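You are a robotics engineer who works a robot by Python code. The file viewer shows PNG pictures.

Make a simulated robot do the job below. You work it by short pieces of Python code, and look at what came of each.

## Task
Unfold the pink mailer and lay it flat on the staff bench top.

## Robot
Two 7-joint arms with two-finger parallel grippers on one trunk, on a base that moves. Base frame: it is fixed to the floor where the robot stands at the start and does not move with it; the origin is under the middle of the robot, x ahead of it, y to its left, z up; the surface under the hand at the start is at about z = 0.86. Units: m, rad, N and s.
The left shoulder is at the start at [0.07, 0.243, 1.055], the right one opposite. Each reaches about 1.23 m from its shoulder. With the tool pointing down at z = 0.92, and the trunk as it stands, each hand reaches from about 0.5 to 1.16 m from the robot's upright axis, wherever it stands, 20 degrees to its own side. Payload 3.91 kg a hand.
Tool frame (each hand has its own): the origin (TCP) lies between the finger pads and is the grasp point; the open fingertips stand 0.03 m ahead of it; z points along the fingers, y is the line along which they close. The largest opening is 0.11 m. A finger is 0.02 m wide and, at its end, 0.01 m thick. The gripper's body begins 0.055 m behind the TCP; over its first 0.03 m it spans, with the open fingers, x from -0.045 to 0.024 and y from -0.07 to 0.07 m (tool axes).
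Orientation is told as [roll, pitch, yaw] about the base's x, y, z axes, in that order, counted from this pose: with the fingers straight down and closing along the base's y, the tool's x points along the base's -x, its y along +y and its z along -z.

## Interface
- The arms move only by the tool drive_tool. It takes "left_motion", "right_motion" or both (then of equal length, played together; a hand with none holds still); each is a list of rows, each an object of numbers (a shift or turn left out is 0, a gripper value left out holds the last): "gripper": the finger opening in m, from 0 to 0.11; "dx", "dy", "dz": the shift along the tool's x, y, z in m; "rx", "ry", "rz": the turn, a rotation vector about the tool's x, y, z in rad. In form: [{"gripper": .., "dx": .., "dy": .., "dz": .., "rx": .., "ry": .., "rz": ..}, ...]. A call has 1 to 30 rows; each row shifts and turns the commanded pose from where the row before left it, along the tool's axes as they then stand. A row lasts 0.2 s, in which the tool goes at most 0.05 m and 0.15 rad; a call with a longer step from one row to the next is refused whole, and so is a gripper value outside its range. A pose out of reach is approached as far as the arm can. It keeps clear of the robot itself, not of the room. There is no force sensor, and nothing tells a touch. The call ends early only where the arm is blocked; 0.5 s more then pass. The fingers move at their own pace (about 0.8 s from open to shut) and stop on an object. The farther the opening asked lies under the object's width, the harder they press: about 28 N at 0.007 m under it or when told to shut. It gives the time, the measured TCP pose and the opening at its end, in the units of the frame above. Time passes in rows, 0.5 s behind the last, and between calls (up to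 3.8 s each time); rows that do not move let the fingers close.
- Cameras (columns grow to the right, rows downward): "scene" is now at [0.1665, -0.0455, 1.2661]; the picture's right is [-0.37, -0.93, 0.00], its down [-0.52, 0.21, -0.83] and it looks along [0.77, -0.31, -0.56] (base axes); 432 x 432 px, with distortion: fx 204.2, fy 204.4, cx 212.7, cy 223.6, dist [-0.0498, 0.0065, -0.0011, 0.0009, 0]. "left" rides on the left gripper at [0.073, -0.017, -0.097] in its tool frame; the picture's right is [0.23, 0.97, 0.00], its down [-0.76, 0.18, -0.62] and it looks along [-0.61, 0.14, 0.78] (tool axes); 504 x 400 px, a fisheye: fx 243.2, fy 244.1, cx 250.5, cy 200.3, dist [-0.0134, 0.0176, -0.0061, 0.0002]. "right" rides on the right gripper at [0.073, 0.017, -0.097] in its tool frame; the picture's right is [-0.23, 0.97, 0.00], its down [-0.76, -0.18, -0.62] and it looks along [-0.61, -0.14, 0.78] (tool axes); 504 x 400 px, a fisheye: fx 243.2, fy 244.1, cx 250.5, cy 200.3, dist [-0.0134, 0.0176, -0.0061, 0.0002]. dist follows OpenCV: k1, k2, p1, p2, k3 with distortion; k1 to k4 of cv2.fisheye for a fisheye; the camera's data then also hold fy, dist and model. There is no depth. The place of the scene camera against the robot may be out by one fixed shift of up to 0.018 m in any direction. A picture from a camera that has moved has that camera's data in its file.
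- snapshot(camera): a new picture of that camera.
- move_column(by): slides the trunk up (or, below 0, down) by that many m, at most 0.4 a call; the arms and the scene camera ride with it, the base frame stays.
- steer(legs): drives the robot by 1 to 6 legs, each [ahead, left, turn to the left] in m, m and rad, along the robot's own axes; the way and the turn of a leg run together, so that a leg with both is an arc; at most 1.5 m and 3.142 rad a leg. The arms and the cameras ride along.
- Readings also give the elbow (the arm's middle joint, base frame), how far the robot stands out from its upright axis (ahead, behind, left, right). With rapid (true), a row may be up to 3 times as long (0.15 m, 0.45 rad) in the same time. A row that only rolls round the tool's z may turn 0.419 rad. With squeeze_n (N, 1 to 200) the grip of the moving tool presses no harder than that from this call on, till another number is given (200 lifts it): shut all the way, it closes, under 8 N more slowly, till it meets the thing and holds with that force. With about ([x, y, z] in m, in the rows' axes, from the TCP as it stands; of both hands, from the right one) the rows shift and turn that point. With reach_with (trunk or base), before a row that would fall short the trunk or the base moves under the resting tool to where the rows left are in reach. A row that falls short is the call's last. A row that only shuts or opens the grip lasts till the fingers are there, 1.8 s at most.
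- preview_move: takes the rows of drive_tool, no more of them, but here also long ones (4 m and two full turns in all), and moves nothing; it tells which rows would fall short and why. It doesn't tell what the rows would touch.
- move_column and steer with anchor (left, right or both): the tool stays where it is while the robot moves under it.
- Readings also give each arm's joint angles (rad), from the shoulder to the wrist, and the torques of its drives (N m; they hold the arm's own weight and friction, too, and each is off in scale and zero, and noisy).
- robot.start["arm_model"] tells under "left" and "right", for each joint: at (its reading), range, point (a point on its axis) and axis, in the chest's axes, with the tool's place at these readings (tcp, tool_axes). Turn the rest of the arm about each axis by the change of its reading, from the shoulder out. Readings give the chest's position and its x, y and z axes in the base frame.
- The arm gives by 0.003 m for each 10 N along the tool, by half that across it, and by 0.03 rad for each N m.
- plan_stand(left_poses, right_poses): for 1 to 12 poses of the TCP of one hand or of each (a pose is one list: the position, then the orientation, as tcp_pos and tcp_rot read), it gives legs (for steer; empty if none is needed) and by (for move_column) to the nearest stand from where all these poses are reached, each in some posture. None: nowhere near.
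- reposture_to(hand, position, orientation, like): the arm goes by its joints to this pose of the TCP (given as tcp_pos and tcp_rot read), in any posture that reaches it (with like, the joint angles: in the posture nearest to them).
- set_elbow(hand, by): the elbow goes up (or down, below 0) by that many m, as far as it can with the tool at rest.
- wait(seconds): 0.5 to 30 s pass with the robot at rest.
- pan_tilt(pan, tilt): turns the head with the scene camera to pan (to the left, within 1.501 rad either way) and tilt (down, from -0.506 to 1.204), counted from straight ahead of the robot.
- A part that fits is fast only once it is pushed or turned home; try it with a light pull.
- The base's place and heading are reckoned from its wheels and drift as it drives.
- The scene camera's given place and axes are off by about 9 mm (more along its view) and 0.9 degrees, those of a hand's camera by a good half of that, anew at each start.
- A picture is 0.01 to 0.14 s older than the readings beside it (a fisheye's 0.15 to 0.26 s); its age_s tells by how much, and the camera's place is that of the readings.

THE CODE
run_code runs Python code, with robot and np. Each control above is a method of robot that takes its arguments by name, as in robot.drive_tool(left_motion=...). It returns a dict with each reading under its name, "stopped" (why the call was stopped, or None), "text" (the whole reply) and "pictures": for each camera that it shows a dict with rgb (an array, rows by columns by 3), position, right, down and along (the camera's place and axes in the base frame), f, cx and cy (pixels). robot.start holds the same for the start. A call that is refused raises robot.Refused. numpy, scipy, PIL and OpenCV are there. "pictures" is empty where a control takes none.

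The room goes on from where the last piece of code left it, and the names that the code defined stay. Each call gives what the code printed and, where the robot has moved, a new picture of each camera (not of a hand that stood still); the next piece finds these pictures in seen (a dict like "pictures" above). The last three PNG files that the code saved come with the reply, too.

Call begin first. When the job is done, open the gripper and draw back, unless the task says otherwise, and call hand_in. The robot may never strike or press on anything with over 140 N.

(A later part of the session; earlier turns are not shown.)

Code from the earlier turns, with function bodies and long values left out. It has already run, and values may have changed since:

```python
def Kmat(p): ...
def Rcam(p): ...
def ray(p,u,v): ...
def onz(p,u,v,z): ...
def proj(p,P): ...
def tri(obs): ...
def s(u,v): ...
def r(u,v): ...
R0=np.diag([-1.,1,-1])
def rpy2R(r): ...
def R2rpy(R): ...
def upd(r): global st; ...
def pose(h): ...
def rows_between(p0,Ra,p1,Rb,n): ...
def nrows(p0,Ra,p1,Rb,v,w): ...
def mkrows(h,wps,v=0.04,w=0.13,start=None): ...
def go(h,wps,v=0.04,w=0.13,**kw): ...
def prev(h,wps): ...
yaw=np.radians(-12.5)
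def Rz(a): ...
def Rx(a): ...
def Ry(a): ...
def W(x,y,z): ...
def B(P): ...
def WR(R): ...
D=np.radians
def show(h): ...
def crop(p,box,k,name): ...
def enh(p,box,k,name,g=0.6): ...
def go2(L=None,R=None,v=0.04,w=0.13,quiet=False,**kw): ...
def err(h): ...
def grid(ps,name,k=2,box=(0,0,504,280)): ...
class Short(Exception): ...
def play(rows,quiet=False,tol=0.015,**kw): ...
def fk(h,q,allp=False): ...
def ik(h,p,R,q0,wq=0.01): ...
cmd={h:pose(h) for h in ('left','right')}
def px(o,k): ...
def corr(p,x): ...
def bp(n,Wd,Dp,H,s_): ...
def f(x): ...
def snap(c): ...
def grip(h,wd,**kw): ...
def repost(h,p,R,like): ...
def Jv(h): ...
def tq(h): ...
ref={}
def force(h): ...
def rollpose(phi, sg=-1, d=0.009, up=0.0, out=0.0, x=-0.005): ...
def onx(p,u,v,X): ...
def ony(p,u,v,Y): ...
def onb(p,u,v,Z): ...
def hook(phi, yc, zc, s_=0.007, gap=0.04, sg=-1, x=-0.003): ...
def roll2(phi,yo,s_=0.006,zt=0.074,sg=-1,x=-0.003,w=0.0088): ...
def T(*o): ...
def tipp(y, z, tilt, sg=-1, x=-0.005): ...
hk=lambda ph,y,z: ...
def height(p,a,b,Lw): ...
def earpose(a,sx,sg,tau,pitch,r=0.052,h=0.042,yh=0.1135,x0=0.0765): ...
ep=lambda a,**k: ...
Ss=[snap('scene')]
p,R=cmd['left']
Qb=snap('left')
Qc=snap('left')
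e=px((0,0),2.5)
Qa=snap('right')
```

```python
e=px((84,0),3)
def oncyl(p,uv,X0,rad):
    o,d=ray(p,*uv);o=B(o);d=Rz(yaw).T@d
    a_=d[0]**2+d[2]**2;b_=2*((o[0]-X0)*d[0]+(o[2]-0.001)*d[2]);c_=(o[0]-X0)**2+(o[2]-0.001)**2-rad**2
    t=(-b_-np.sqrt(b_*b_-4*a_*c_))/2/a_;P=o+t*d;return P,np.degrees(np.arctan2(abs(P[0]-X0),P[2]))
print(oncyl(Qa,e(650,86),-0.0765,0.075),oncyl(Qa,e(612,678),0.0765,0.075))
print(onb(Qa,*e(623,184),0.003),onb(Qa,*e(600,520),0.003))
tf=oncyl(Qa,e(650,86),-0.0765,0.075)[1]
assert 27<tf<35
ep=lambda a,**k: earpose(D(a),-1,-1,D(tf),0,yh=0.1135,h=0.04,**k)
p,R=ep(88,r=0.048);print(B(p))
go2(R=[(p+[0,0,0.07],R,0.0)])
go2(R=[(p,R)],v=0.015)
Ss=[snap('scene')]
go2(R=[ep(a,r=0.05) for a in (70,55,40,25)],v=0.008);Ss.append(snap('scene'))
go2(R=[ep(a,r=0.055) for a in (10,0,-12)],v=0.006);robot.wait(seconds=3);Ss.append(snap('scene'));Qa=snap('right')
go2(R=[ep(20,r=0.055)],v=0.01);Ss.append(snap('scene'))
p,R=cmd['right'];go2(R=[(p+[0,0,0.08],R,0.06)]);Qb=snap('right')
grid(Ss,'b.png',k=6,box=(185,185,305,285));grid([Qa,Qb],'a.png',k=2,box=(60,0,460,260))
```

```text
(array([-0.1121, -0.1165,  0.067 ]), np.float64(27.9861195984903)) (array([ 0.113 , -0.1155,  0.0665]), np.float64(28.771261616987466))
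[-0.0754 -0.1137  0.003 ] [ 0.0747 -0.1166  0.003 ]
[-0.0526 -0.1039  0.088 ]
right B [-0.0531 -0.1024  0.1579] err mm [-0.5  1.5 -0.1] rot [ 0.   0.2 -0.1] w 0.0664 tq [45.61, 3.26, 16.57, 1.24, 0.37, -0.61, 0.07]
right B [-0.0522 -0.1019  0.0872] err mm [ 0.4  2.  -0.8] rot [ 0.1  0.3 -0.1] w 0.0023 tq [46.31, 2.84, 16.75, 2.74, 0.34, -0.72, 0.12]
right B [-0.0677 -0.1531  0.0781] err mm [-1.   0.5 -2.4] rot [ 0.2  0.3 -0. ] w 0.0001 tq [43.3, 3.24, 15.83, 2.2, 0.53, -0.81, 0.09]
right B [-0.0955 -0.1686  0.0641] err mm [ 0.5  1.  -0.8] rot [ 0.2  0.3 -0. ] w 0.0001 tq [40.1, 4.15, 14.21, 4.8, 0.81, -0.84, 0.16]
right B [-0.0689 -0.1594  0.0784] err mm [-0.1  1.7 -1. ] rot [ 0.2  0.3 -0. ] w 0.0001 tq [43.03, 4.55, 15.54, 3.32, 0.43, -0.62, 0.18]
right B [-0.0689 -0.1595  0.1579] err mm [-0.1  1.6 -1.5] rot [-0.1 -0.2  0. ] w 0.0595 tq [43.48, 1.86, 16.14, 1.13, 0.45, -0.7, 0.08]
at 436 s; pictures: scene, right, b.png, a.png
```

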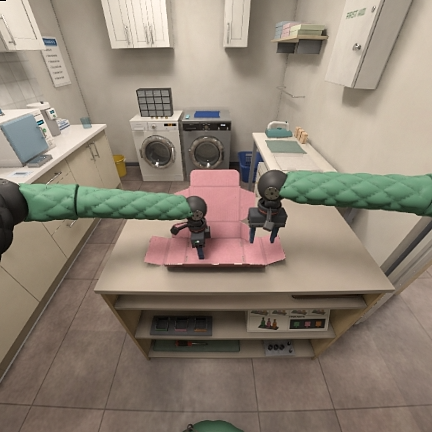

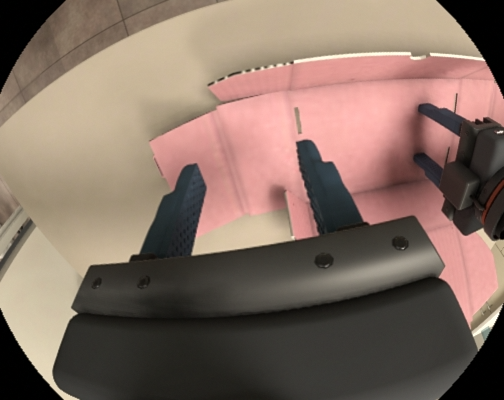

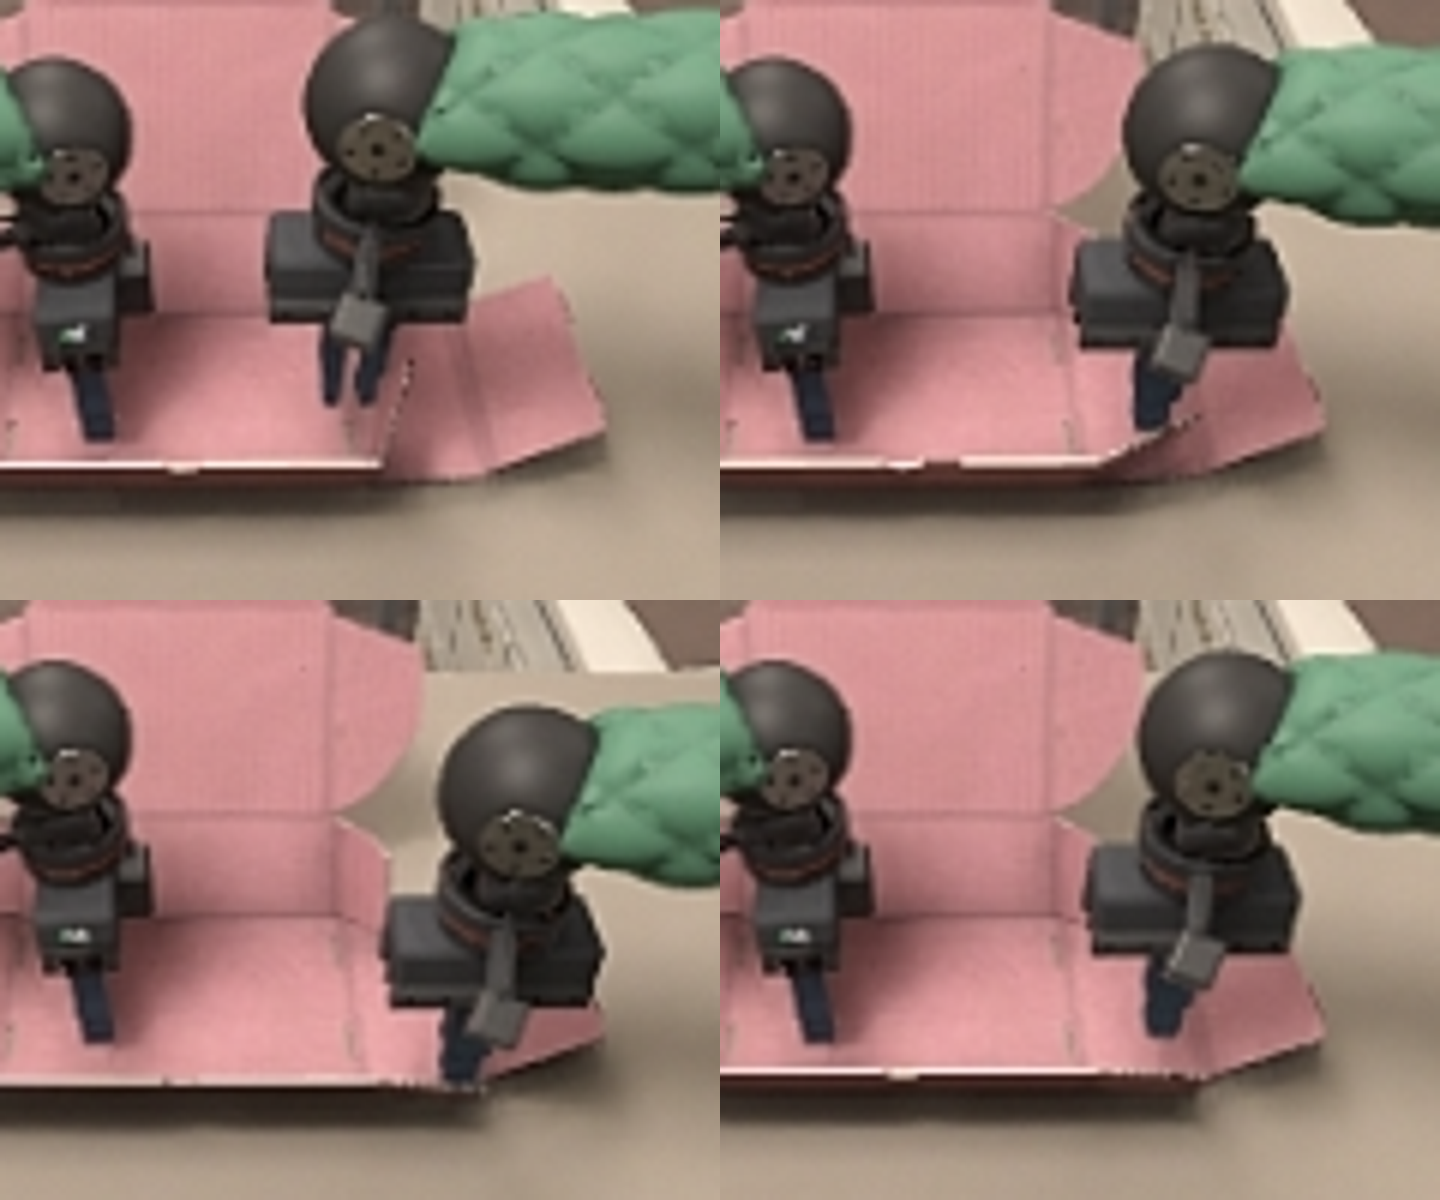

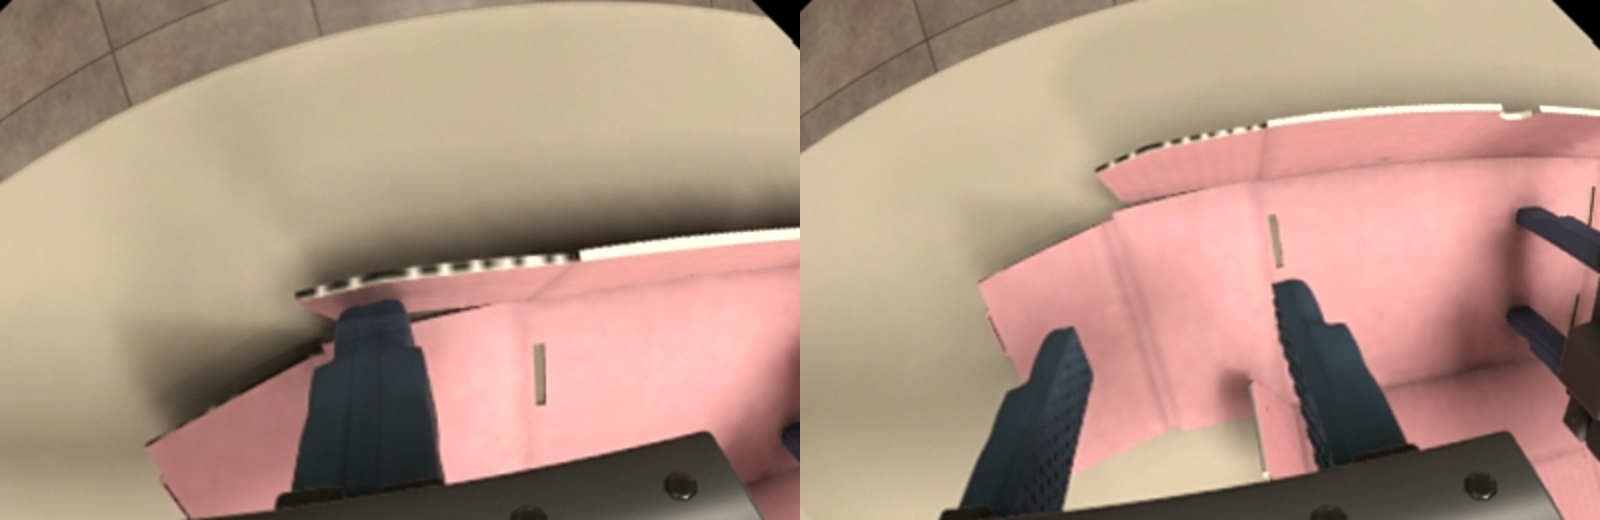

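```python
ep=lambda a,**k: earpose(D(a),1,-1,D(29),D(-15),x0=0.0765,yh=0.115,h=0.04,**k)
p,R=ep(90,r=0.045);print(B(p))
go2(R=[(p-0.07*R[:,2],R,0.0)],squeeze_n=200);grip('right',0.0)
go2(R=[(p,R)],v=0.015)
go2(R=[ep(a,r=0.048) for a in (70,55,40,25)],v=0.008)
go2(R=[ep(a,r=0.055) for a in (10,0,-13)],v=0.006);robot.wait(seconds=3);Q0=snap('right')
go2(R=[ep(25,r=0.055)],v=0.01)
p,R=cmd['right'];go2(R=[(p-0.06*R[:,2],R,0.11)]);Qb=snap('right')
go2(R=[(W(0.03,-0.26,0.17),WR(R0)),(W(0.13,-0.30,0.2),WR(Rx(D(45))@Rz(D(90))@R0))]);Qa=snap('right')
go2(R=[(W(0.0,-0.27,0.2),WR(Rz(D(-25))@Rx(D(45))@Rz(D(90))@R0))]);Qc=snap('right')
crop(Qa,(0,0,504,280),2.5,'a.png');crop(Qc,(0,0,504,280),2.5,'b.png');grid([Q0,Qb],'c.png',k=2,box=(60,0,460,260))
```

```text
[ 0.0488 -0.104   0.0858]
right B [ 0.0311 -0.1043  0.1525] err mm [ 0.5 -0.3 -0.9] rot [-0.1  0.  -0.1] w 0.0003 tq [48.11, 2.84, 17.47, 0.64, 0.12, -0.5, 0.08]
right B [ 0.0311 -0.1043  0.1525] err mm [ 0.5 -0.3 -0.9] rot [-0.1  0.  -0.1] w 0.0003 tq [48.29, 2.22, 17.17, 0.94, 0.14, -0.6, 0.12]
right B [ 0.0485 -0.1034  0.084 ] err mm [-0.2  0.6 -1.8] rot [-0.1  0.  -0.1] w 0.0003 tq [49.35, 3.46, 17.39, 2.5, 0.1, -0.65, 0.2]
right B [ 0.0624 -0.1539  0.077 ] err mm [ 0.8 -0.1 -1.7] rot [-0.1  0.  -0.1] w 0.0003 tq [47.9, 3.34, 16.5, 1.61, 0.01, -0.59, 0.17]
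right B [ 0.0914 -0.169   0.0603] err mm [ 0.5  1.7 -2.2] rot [-0.1  0.1 -0.1] w 0.0003 tq [49.07, 4.58, 17.24, 0.46, -0.11, -0.47, 0.17]
right B [ 0.0597 -0.1588  0.0794] err mm [ 0.7  1.3 -0.7] rot [-0.1 -0.1 -0.1] w 0.0003 tq [47.92, 3.23, 16.98, 1.82, 0.24, -0.67, 0.11]
right B [ 0.0436 -0.1607  0.1351] err mm [ 0.1 -0.5 -3. ] rot [ 0.3 -0.1  0.1] w 0.1098 tq [46.98, 2.91, 16.9, 1.74, 0.19, -0.59, 0.08]
right B [ 0.1311 -0.2996  0.198 ] err mm [ 1.1  0.4 -2. ] rot [ 0.1 -0.1 -0. ] w 0.1098 tq [47.41, 10.07, 17.5, 2.76, 0.99, -0.3, 0.1]
right B [-0.0006 -0.2708  0.1975] err mm [-0.6 -0.8 -2.5] rot [ 0.3 -0.3 -0. ] w 0.1098 tq [35.04, 10.2, 17.64, 2.25, 0.57, -0.04, 0.24]
at 454 s; pictures: scene, right, a.png, b.png, c.png
```

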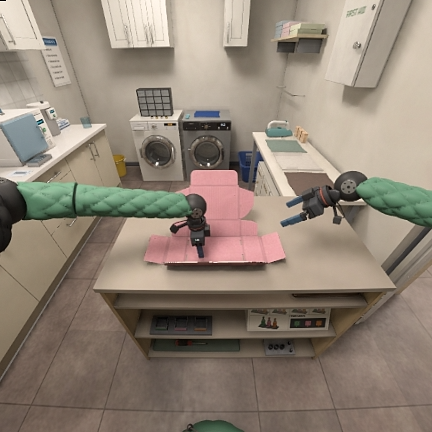

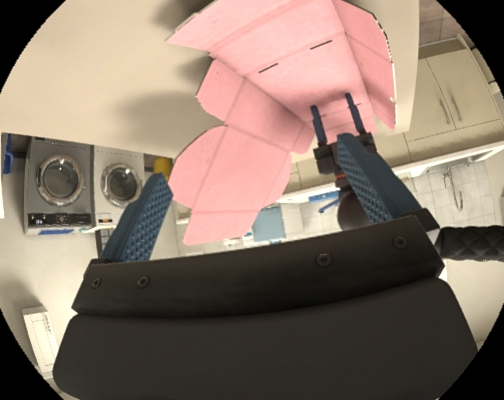

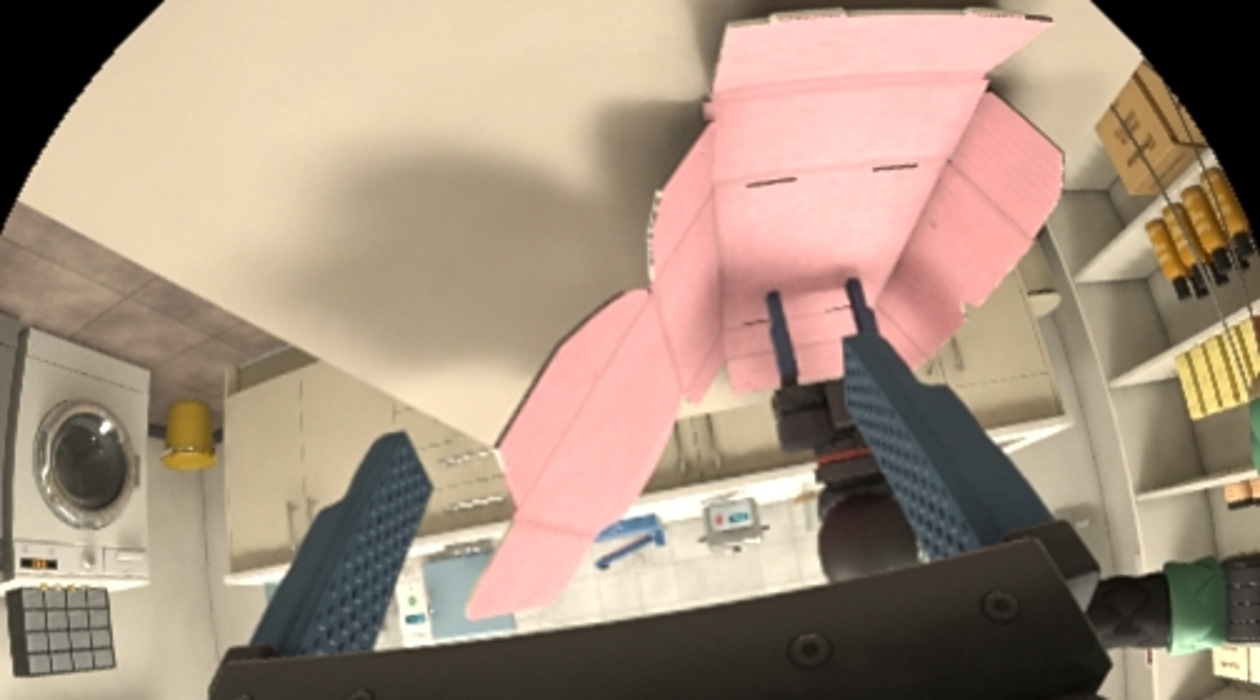

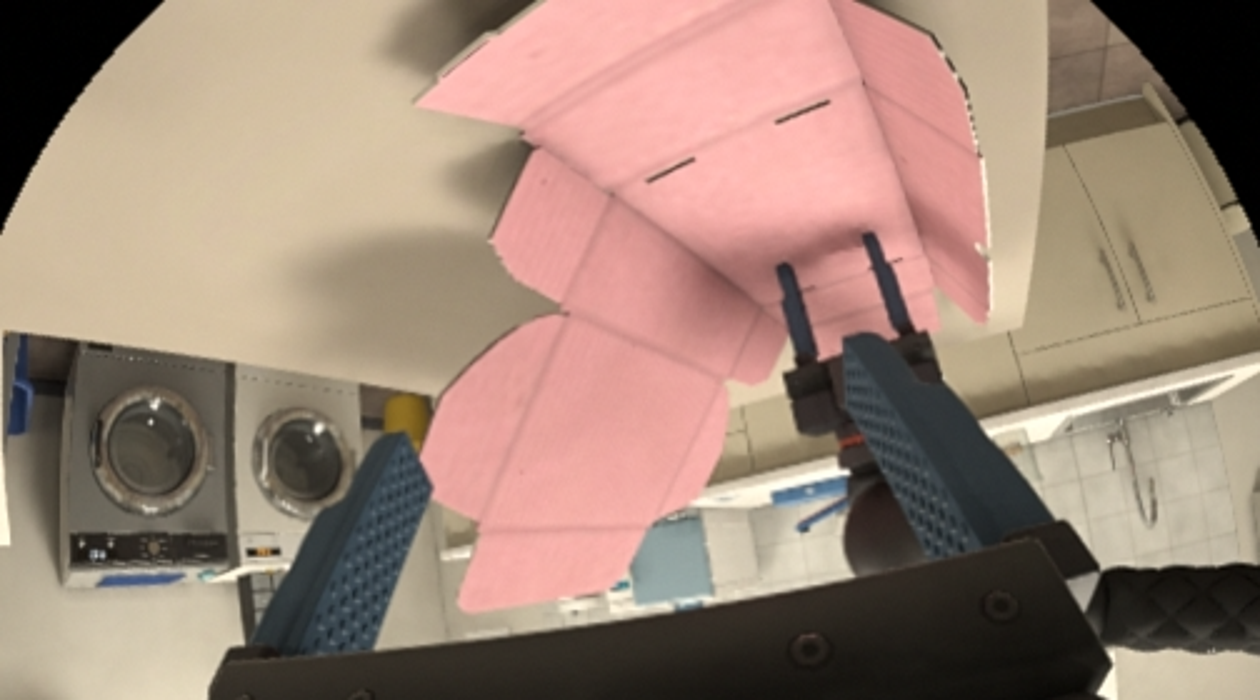

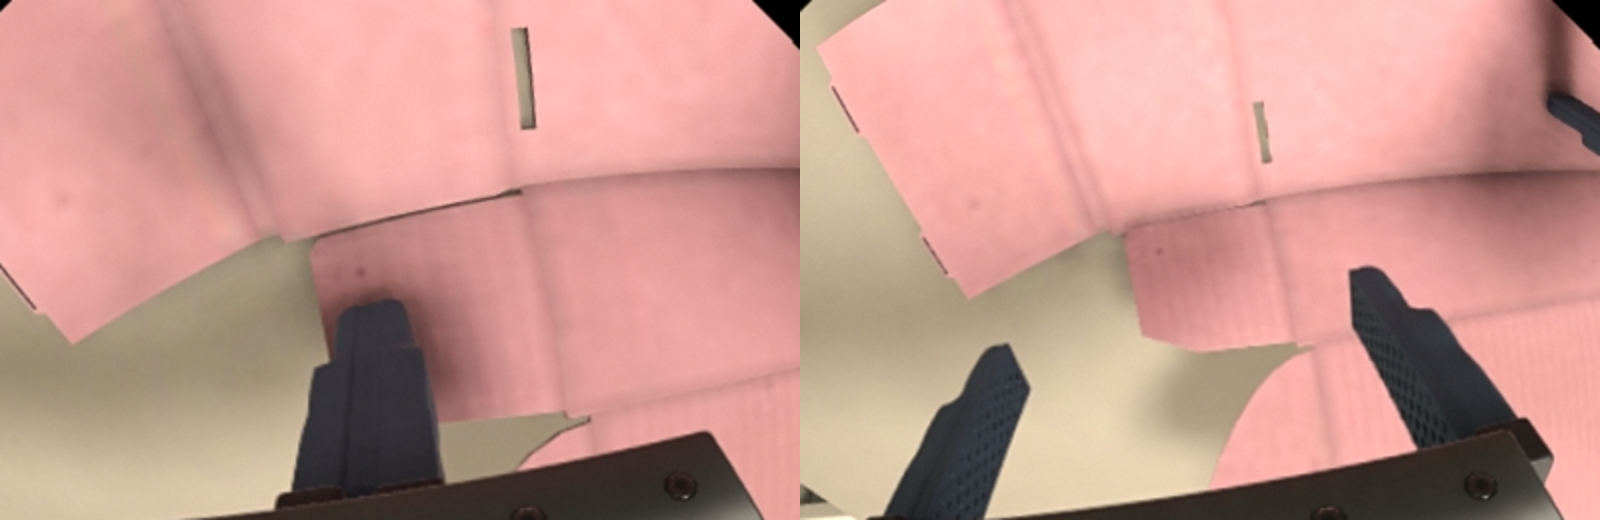

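```python
e=px((0,0),2.5)
for n,a_,b_ in [('lid hinge R',(652,290),(568,314)),('tuck hinge R',(518,510),(481,528)),('tuck tip R',(468,612),(461,607)),('ear top',(660,192),(492,240))]:
    X,r_=T((Qa,*e(*a_)),(Qc,*e(*b_)));print(n,X,r_,'tilt',np.degrees(np.arctan2(abs(X[0])-0.077,X[2])).round(1),'r',np.hypot(X[0]-0.077,X[2]).round(3))
print('bench back edge',onb(Qa,*e(20,205),0),onb(Qa,*e(490,445),0),onb(Qc,*e(20,331),0),'front',onb(Qc,*e(1047,100),0),onb(Qc,*e(1024,326),0))
def wallpose(tau,r,y,sx,pitch,off=0.0):
    n=np.array([-sx*np.cos(tau),0,np.sin(tau)]);R=Ry(pitch)@R0
    c=np.array([sx*(0.0765+r*np.sin(tau)),y,0.001+r*np.cos(tau)])+n*(0.009*abs(n@R[:,0])+0.0015+off)
    return W(*(c-0.03*R[:,2])),WR(R)
p,R=wallpose(D(31),0.115,-0.065,1,D(-20),off=0.03);print(B(p))
go2(R=[(W(0.02,-0.2,0.19),WR(Ry(D(-20))@R0),0.0),(p,R)])
```

```text
lid hinge R [ 0.1269 -0.1082  0.0611] [0.0007, 0.0007] tilt 39.2 r 0.079
tuck hinge R [ 0.2193 -0.1097  0.1701] [0.0011, 0.0011] tilt 39.9 r 0.222
tuck tip R [ 0.2619 -0.1004  0.2197] [0.0002, 0.0002] tilt 40.1 r 0.287
ear top [ 0.1106 -0.1827  0.0471] [0.0001, 0.0001] tilt 35.5 r 0.058
bench back edge [ 0.4065 -0.3207  0.    ] [0.4187 0.3785 0.    ] [ 0.3944 -0.3947  0.    ] front [-0.1774 -0.0422  0.    ] [-0.1707  0.448   0.    ]
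[ 0.0936 -0.065   0.1469]
right B [ 0.0927 -0.0633  0.1458] err mm [-0.9  1.7 -1.1] rot [ 0.1 -0.3  0. ] w 0.0001 tq [50.4, 3.39, 17.4, 2.73, -0.08, -0.45, 0.13]
at 458 s; pictures: scene, right
```

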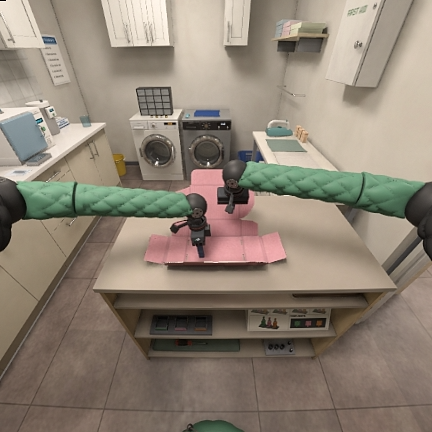

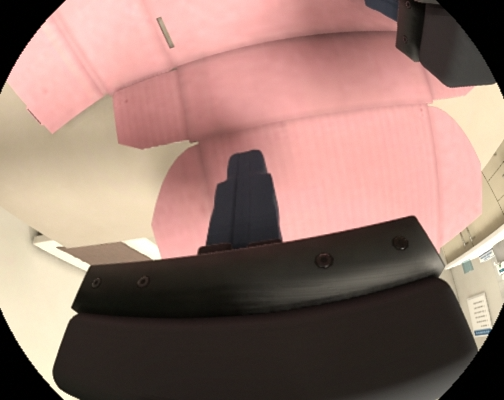

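```python
Ss=[]
go2(R=[wallpose(D(t),0.115,-0.065,1,D(pp)) for t,pp in ((40,-18),(50,-15),(60,-12))],v=0.008);Ss.append(snap('scene'))
go2(R=[wallpose(D(t),0.115,-0.065,1,D(pp)) for t,pp in ((70,-8),(80,-4),(87,0))],v=0.008);Ss.append(snap('scene'))
ref['right']=tq('right')
go2(R=[(W(0.1915,-0.065,0.030),WR(R0))],v=0.003);print(force('right'))
robot.wait(seconds=5);Ss.append(snap('scene'))
go2(R=[(W(0.1915,-0.065,0.045),None),(W(0.125,-0.075,0.045),None)],v=0.015)
go2(R=[(W(0.125,-0.075,0.030),None)],v=0.004);robot.wait(seconds=5)
go2(R=[(W(0.125,-0.075,0.06),None),(W(0.1,-0.15,0.16),None)],v=0.02);Ss.append(snap('scene'))
grid(Ss,'b.png',k=4,box=(130,160,310,285))
```

```text
right B [ 0.1674 -0.0653  0.0895] err mm [-0.3 -0.3 -2.1] rot [ 0.1 -0.1  0.1] w 0.0001 tq [55.24, 3.76, 17.27, 2.02, 0.05, -0.42, 0.09]
right B [ 0.1909 -0.0641  0.0359] err mm [-0.3  0.9 -3.1] rot [0.2 0.1 0. ] w 0.0001 tq [57.81, 3.53, 16.07, 2.97, 0.37, -0.65, 0.08]
right B [ 0.191  -0.0644  0.0328] err mm [-0.5  0.6  2.8] rot [0.2 0.  0. ] w 0.0001 tq [50.19, 2.47, 12.47, 1.57, 0.14, -0.23, 0.13]
[  3.7   2.2 -10.4]
right B [ 0.1258 -0.0733  0.0428] err mm [ 0.8  1.7 -2.2] rot [ 0.2 -0.2  0.1] w 0.0001 tq [54.24, 3.16, 17.02, 2.81, 0.46, -0.77, 0.12]
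right B [ 0.1254 -0.0748  0.0329] err mm [0.4 0.2 2.9] rot [ 0.2 -0.2  0.1] w 0.0001 tq [45.49, 3.14, 11.55, 1.43, 0.13, -0.26, 0.11]
right B [ 0.0998 -0.1499  0.1581] err mm [-0.2  0.1 -1.9] rot [ 0.2 -0.1  0.1] w 0.0001 tq [52.46, 3.54, 17.76, 1.72, 0.5, -0.72, 0.06]
at 479 s; pictures: scene, right, b.png
```

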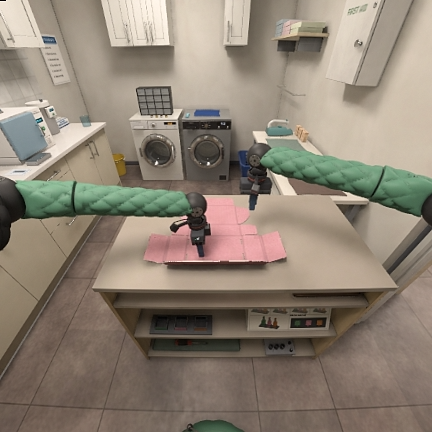

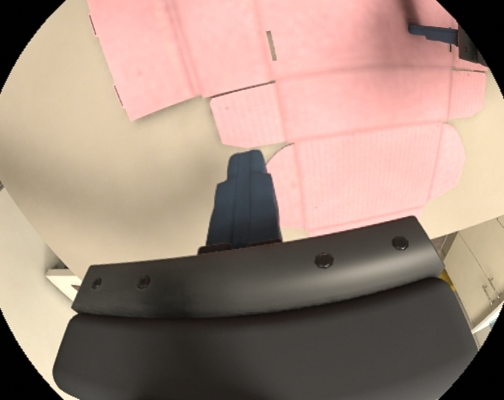

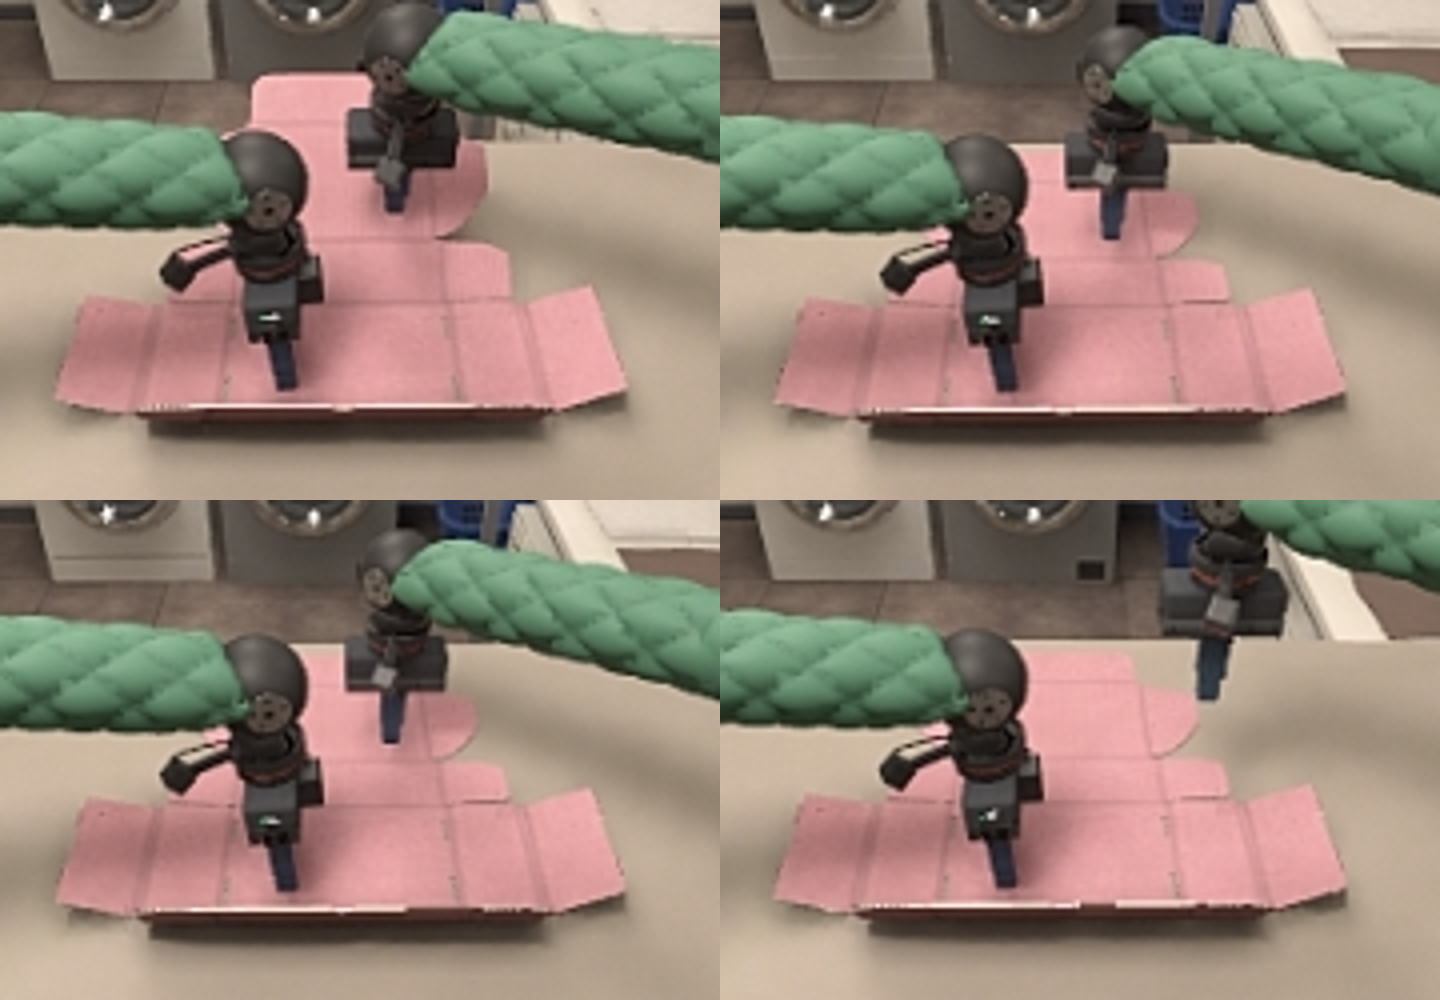

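```python
p,R=wallpose(D(30),0.055,-0.08,-1,0,off=0.012);print(B(p))
go2(R=[(W(-0.07,-0.09,0.15),R),(p,R)],v=0.03)
go2(R=[wallpose(D(t),0.055,-0.08,-1,0) for t in (36,48,60,72,84)],v=0.006)
ref['right']=tq('right')
go2(R=[(W(-0.131,-0.08,0.029),None)],v=0.003);print(force('right'))
robot.wait(seconds=20)
go2(R=[(W(-0.131,-0.08,0.06),None)],v=0.01)
go2(R=[(W(-0.08,-0.24,0.14),None,0.11),(W(-0.06,-0.30,0.09),WR(Rx(D(35))@Rz(D(90))@R0))])
Qa=snap('right');crop(Qa,(0,0,504,280),2.5,'a.png');crop(snap('scene'),(130,180,310,285),7,'b.png')
```

```text
[-0.0856 -0.08    0.0893]
right B [-0.0849 -0.0771  0.0879] err mm [ 0.6  2.9 -1.4] rot [ 0.2 -0.1  0.1] w 0.0001 tq [44.95, 5.6, 16.05, 4.41, 0.4, -0.52, 0.1]
right B [-0.1298 -0.0781  0.0379] err mm [ 1.2  1.9 -1.3] rot [ 0.3 -0.1 -0. ] w 0.0001 tq [41.47, 6.3, 14.35, 4.88, 0.5, -0.79, 0.12]
right B [-0.1317 -0.0807  0.0327] err mm [-0.7 -0.7  3.7] rot [ 0.2 -0.2 -0. ] w 0.0001 tq [29.44, 4.58, 7.45, 2.83, 0.29, -0.28, 0.08]
[ -0.2   4.7 -20.1]
right B [-0.1311 -0.0796  0.059 ] err mm [-0.1  0.4 -1. ] rot [ 0.2 -0.1  0.1] w 0.0001 tq [42.8, 5.89, 15.46, 4.49, 0.47, -0.62, 0.04]
right B [-0.0611 -0.3002  0.0872] err mm [-1.1 -0.2 -2.8] rot [0.1 0.  0.2] w 0.1093 tq [34.12, 14.89, 16.99, 3.34, 0.84, -0.45, 0.19]
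at 511 s; pictures: scene, right, a.png, b.png
```

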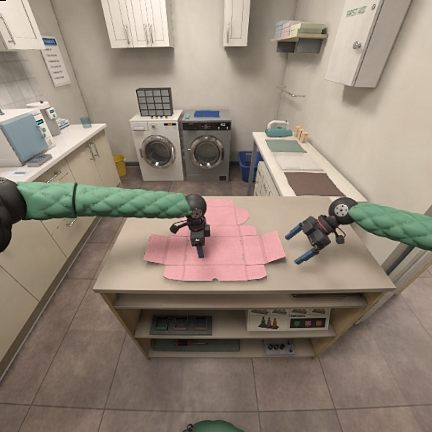

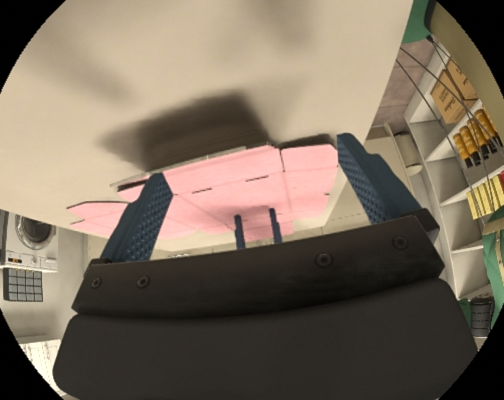

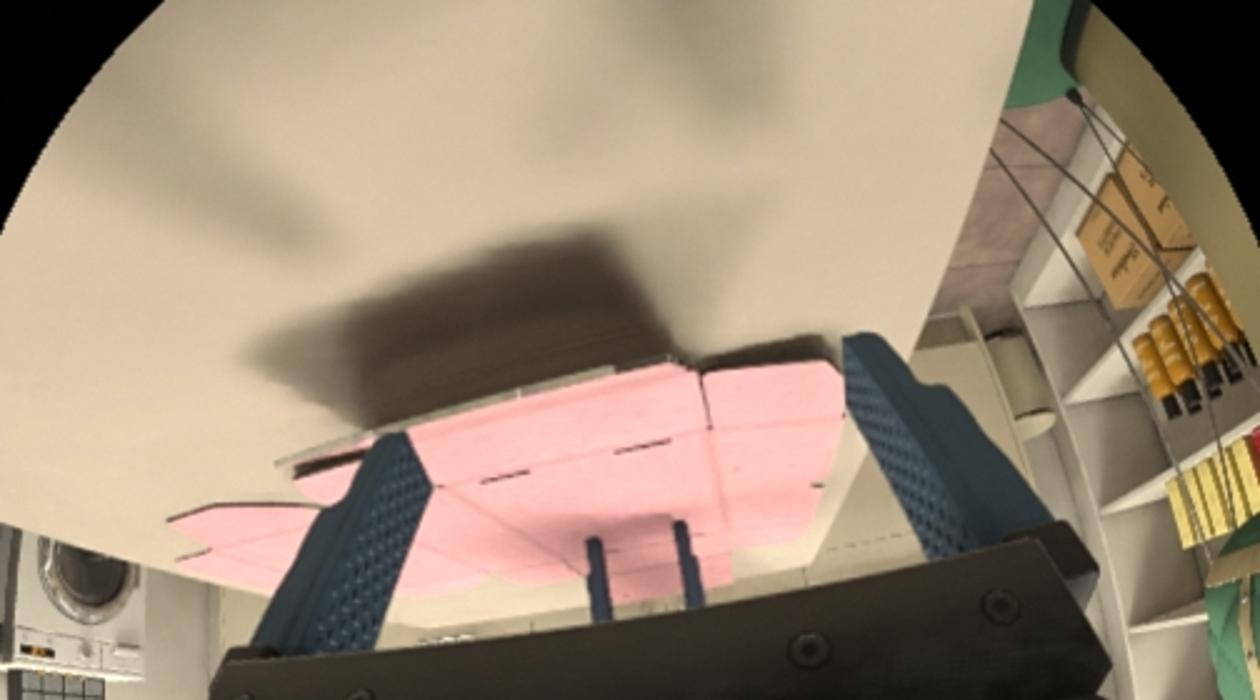

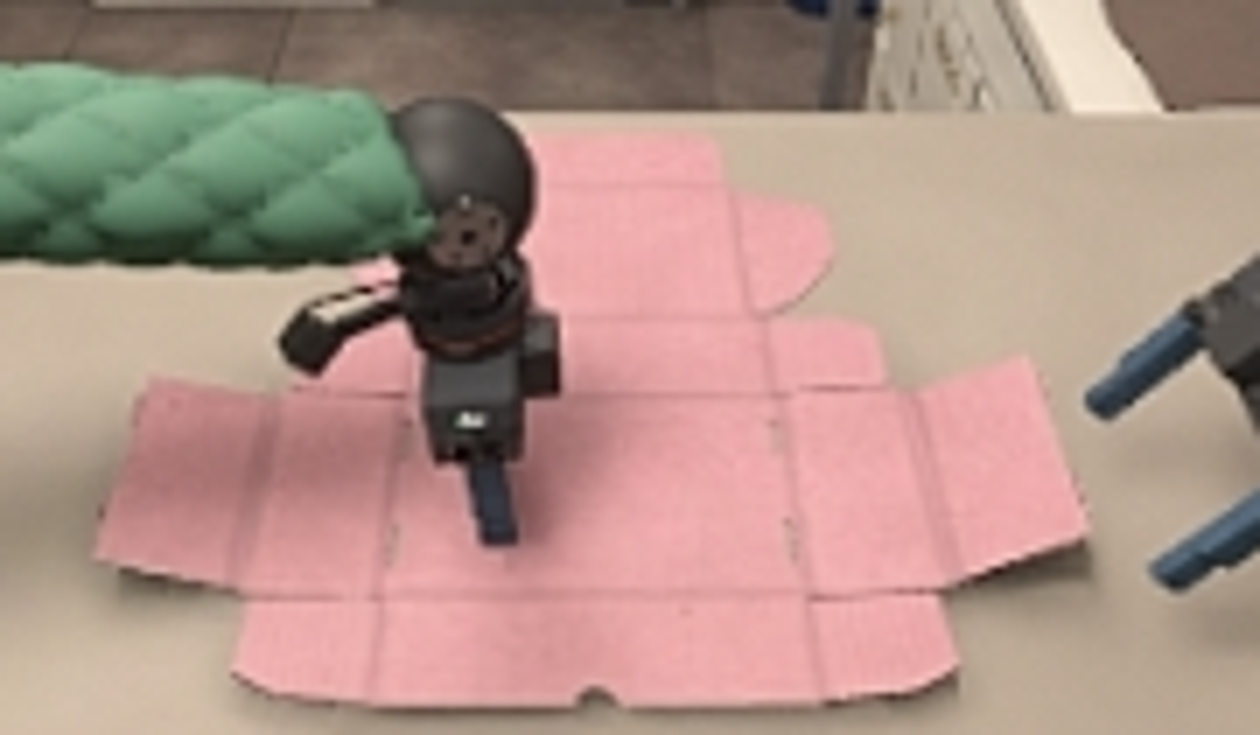

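```python
e=px((0,0),2.5)
print(height(Qa,e(672,358),e(276,463),0.141))
def fork(theta,psi,sg,depth=0.035,x=0.0,y0=0.118):
    S_=np.array([y0,0.0015])+0.080*np.array([np.cos(theta),np.sin(theta)])
    c=S_+(0.074-depth+0.03)*np.array([np.cos(psi),np.sin(psi)])
    return W(x,sg*c[0],c[1]),WR(Rx(-sg*(np.pi/2-psi))@R0)
def lowtip(y,z,psi,gap,sg,x=0.0):
    c=np.array([y,z])+gap/2*np.array([-np.sin(psi),np.cos(psi)])+0.03*np.array([np.cos(psi),np.sin(psi)])
    return W(x,sg*c[0],c[1]),WR(Rx(-sg*(np.pi/2-psi))@R0)
go2(R=[(W(-0.03,-0.36,0.14),None,0.05),lowtip(0.325,0.06,D(40),0.05,-1)])
go2(R=[lowtip(0.315,0.016,D(40),0.05,-1)],v=0.012)
Qa=snap('right');crop(snap('scene'),(230,190,350,285),8,'b.png')
```

```text
(np.float64(0.042940534607063055), array([-0.0725, -0.2671,  0.0429]), array([ 0.0684, -0.2621,  0.0429]))
right B [ 0.0011 -0.3317  0.0966] err mm [ 1.1  0.2 -1.8] rot [0.1 0.  0.2] w 0.0503 tq [37.56, 12.8, 17.14, 2.85, 0.94, -0.46, 0.17]
right B [ 0.0005 -0.3215  0.0526] err mm [ 0.5  0.4 -1.8] rot [0.1 0.  0.2] w 0.0503 tq [38.68, 15.1, 17.13, 3.91, 0.95, -0.47, 0.14]
at 517 s; pictures: scene, right, b.png
```

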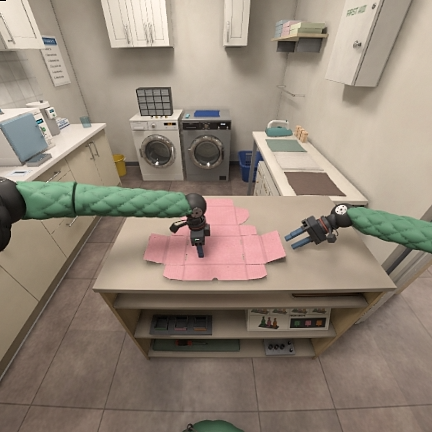

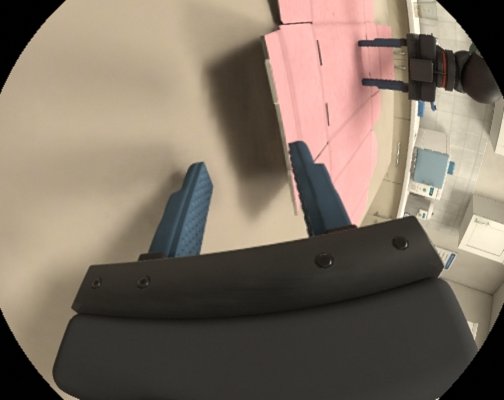

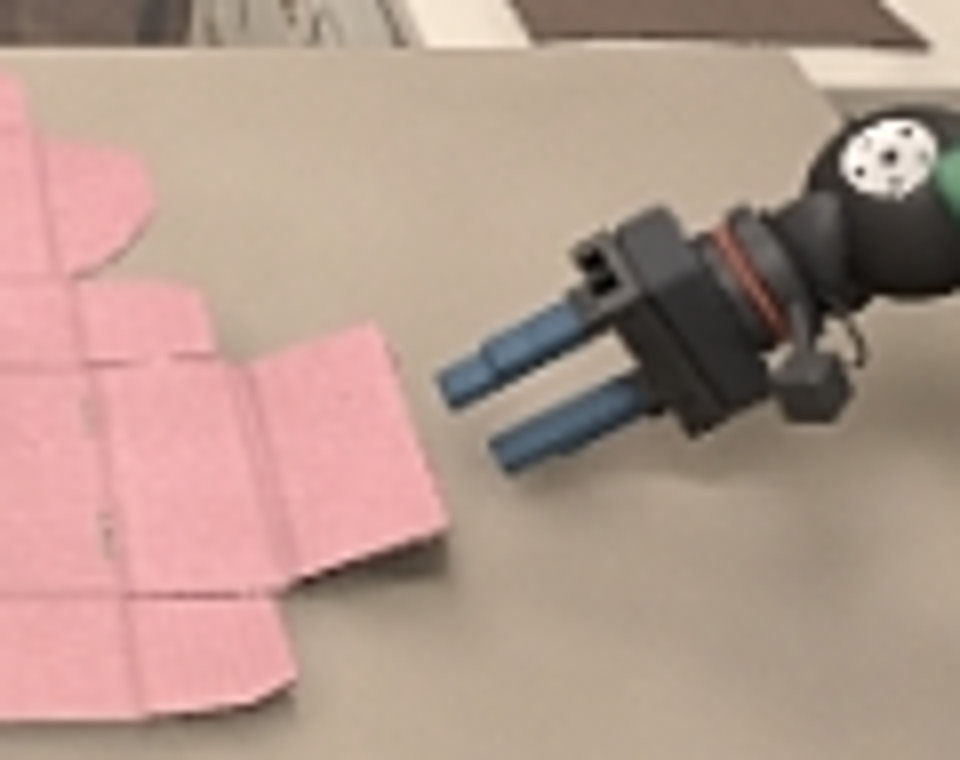

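```python
def forkg(theta,psi,sg,gap,**k):
    p,R=fork(theta,psi,sg,**k)
    nrm=Rz(yaw)@np.array([0,-sg*np.sin(psi),np.cos(psi)])
    return p+nrm*(gap/2-0.002),R,gap
go2(R=[lowtip(0.243,0.019,D(40),0.05,-1)],v=0.01)
Ss=[snap('scene')]
go2(R=[forkg(D(16),D(40),-1,0.05)],v=0.005);Ss.append(snap('scene'))
for g_ in (0.04,0.03,0.02,0.012,0.005):
    go2(R=[forkg(D(16),D(40),-1,g_)],quiet=True)
err('right');Ss.append(snap('scene'));Qa=snap('right')
grid(Ss,'b.png',k=6,box=(230,190,350,285))
```

```text
right B [ 0.0004 -0.2493  0.056 ] err mm [ 0.4  0.6 -1.4] rot [ 0.1 -0.1  0.2] w 0.0503 tq [39.13, 11.3, 17.08, 3.7, 0.98, -0.37, 0.18]
right B [-0.0008 -0.2307  0.0842] err mm [-0.8  2.2 -1.3] rot [0.1 0.  0.2] w 0.0504 tq [40.01, 11.01, 17.12, 3.87, 1.0, -0.47, 0.17]
right B [ 0.0003 -0.2459  0.0667] err mm [ 0.3  1.6 -1.6] rot [0.3 0.3 0.2] w 0.0056 tq [40.32, 10.86, 17.38, 3.13, 1.02, -0.16, 0.05]
at 524 s; pictures: scene, right, b.png
```

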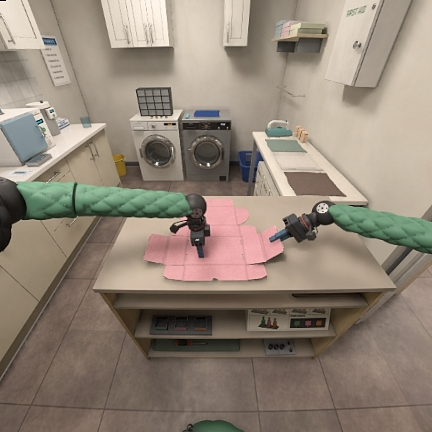

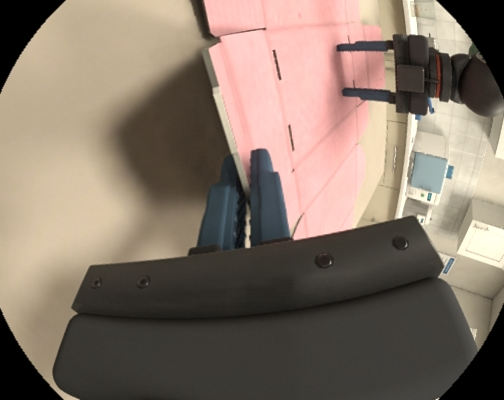

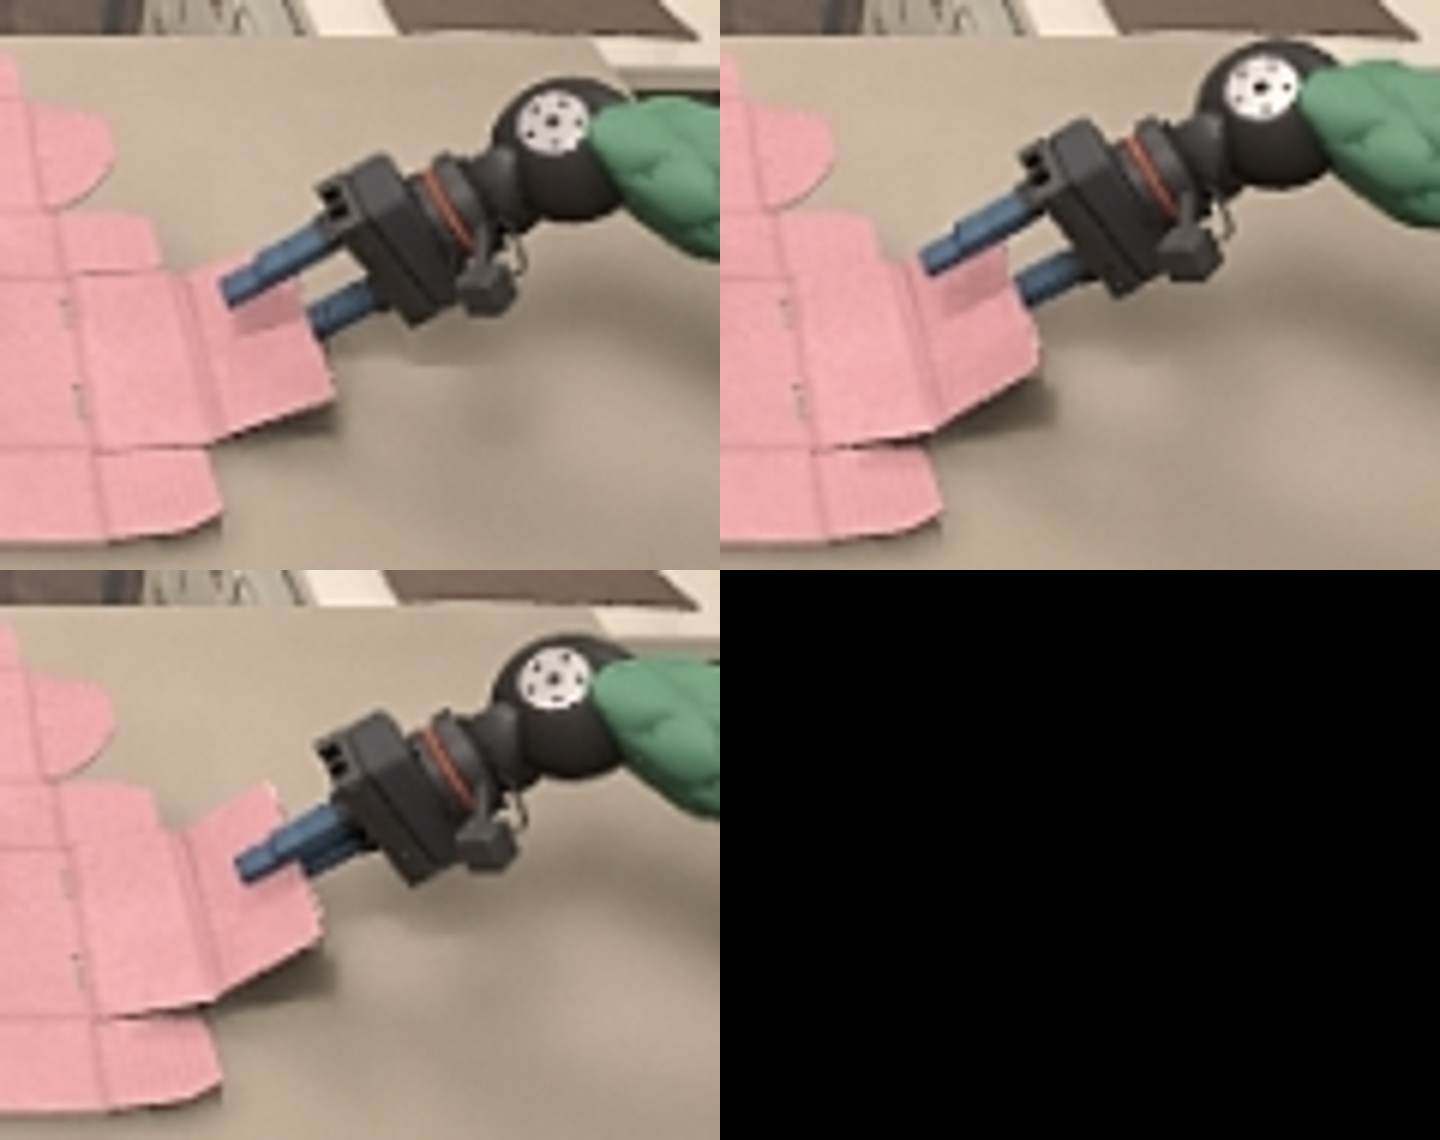

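```python
Ss=[]
go2(R=[fork(D(t),D(40),-1) for t in (26,36,44)],v=0.005);Ss.append(snap('scene'))
go2(R=[fork(D(t),D(40),-1) for t in (52,58,64)],v=0.005);robot.wait(seconds=12);Ss.append(snap('scene'));Qa=snap('right')
go2(R=[fork(D(t),D(40),-1) for t in (56,48,41)],v=0.005);Ss.append(snap('scene'))
grip('right',0.04);Ss.append(snap('scene'));Qb=snap('right')
grid(Ss,'b.png',k=6,box=(220,180,340,285));grid([Qa,Qb],'a.png',k=3,box=(130,0,400,260))
```

```text
right B [ 0.0006 -0.2277  0.1004] err mm [ 0.6  0.7 -1. ] rot [0.2 0.2 0.2] w 0.0061 tq [38.43, 7.38, 16.21, 5.27, 1.21, -0.39, 0.18]
right B [ 0.0005 -0.2055  0.1164] err mm [ 0.5  0.5 -1.4] rot [0.1 0.2 0.1] w 0.0057 tq [39.94, 7.22, 16.55, 4.19, 1.21, -0.06, 0.04]
right B [-0.0005 -0.2304  0.0965] err mm [-0.5  0.9 -1.8] rot [0.2 0.2 0.1] w 0.005 tq [39.87, 9.34, 17.4, 2.93, 1.0, -0.38, 0.11]
right B [-0.0007 -0.2303  0.0966] err mm [-0.7  0.9 -1.7] rot [ 0.3 -0.3  0.1] w 0.04 tq [39.32, 9.51, 17.21, 3.18, 0.98, -0.38, 0.11]
at 543 s; pictures: scene, right, b.png, a.png
```

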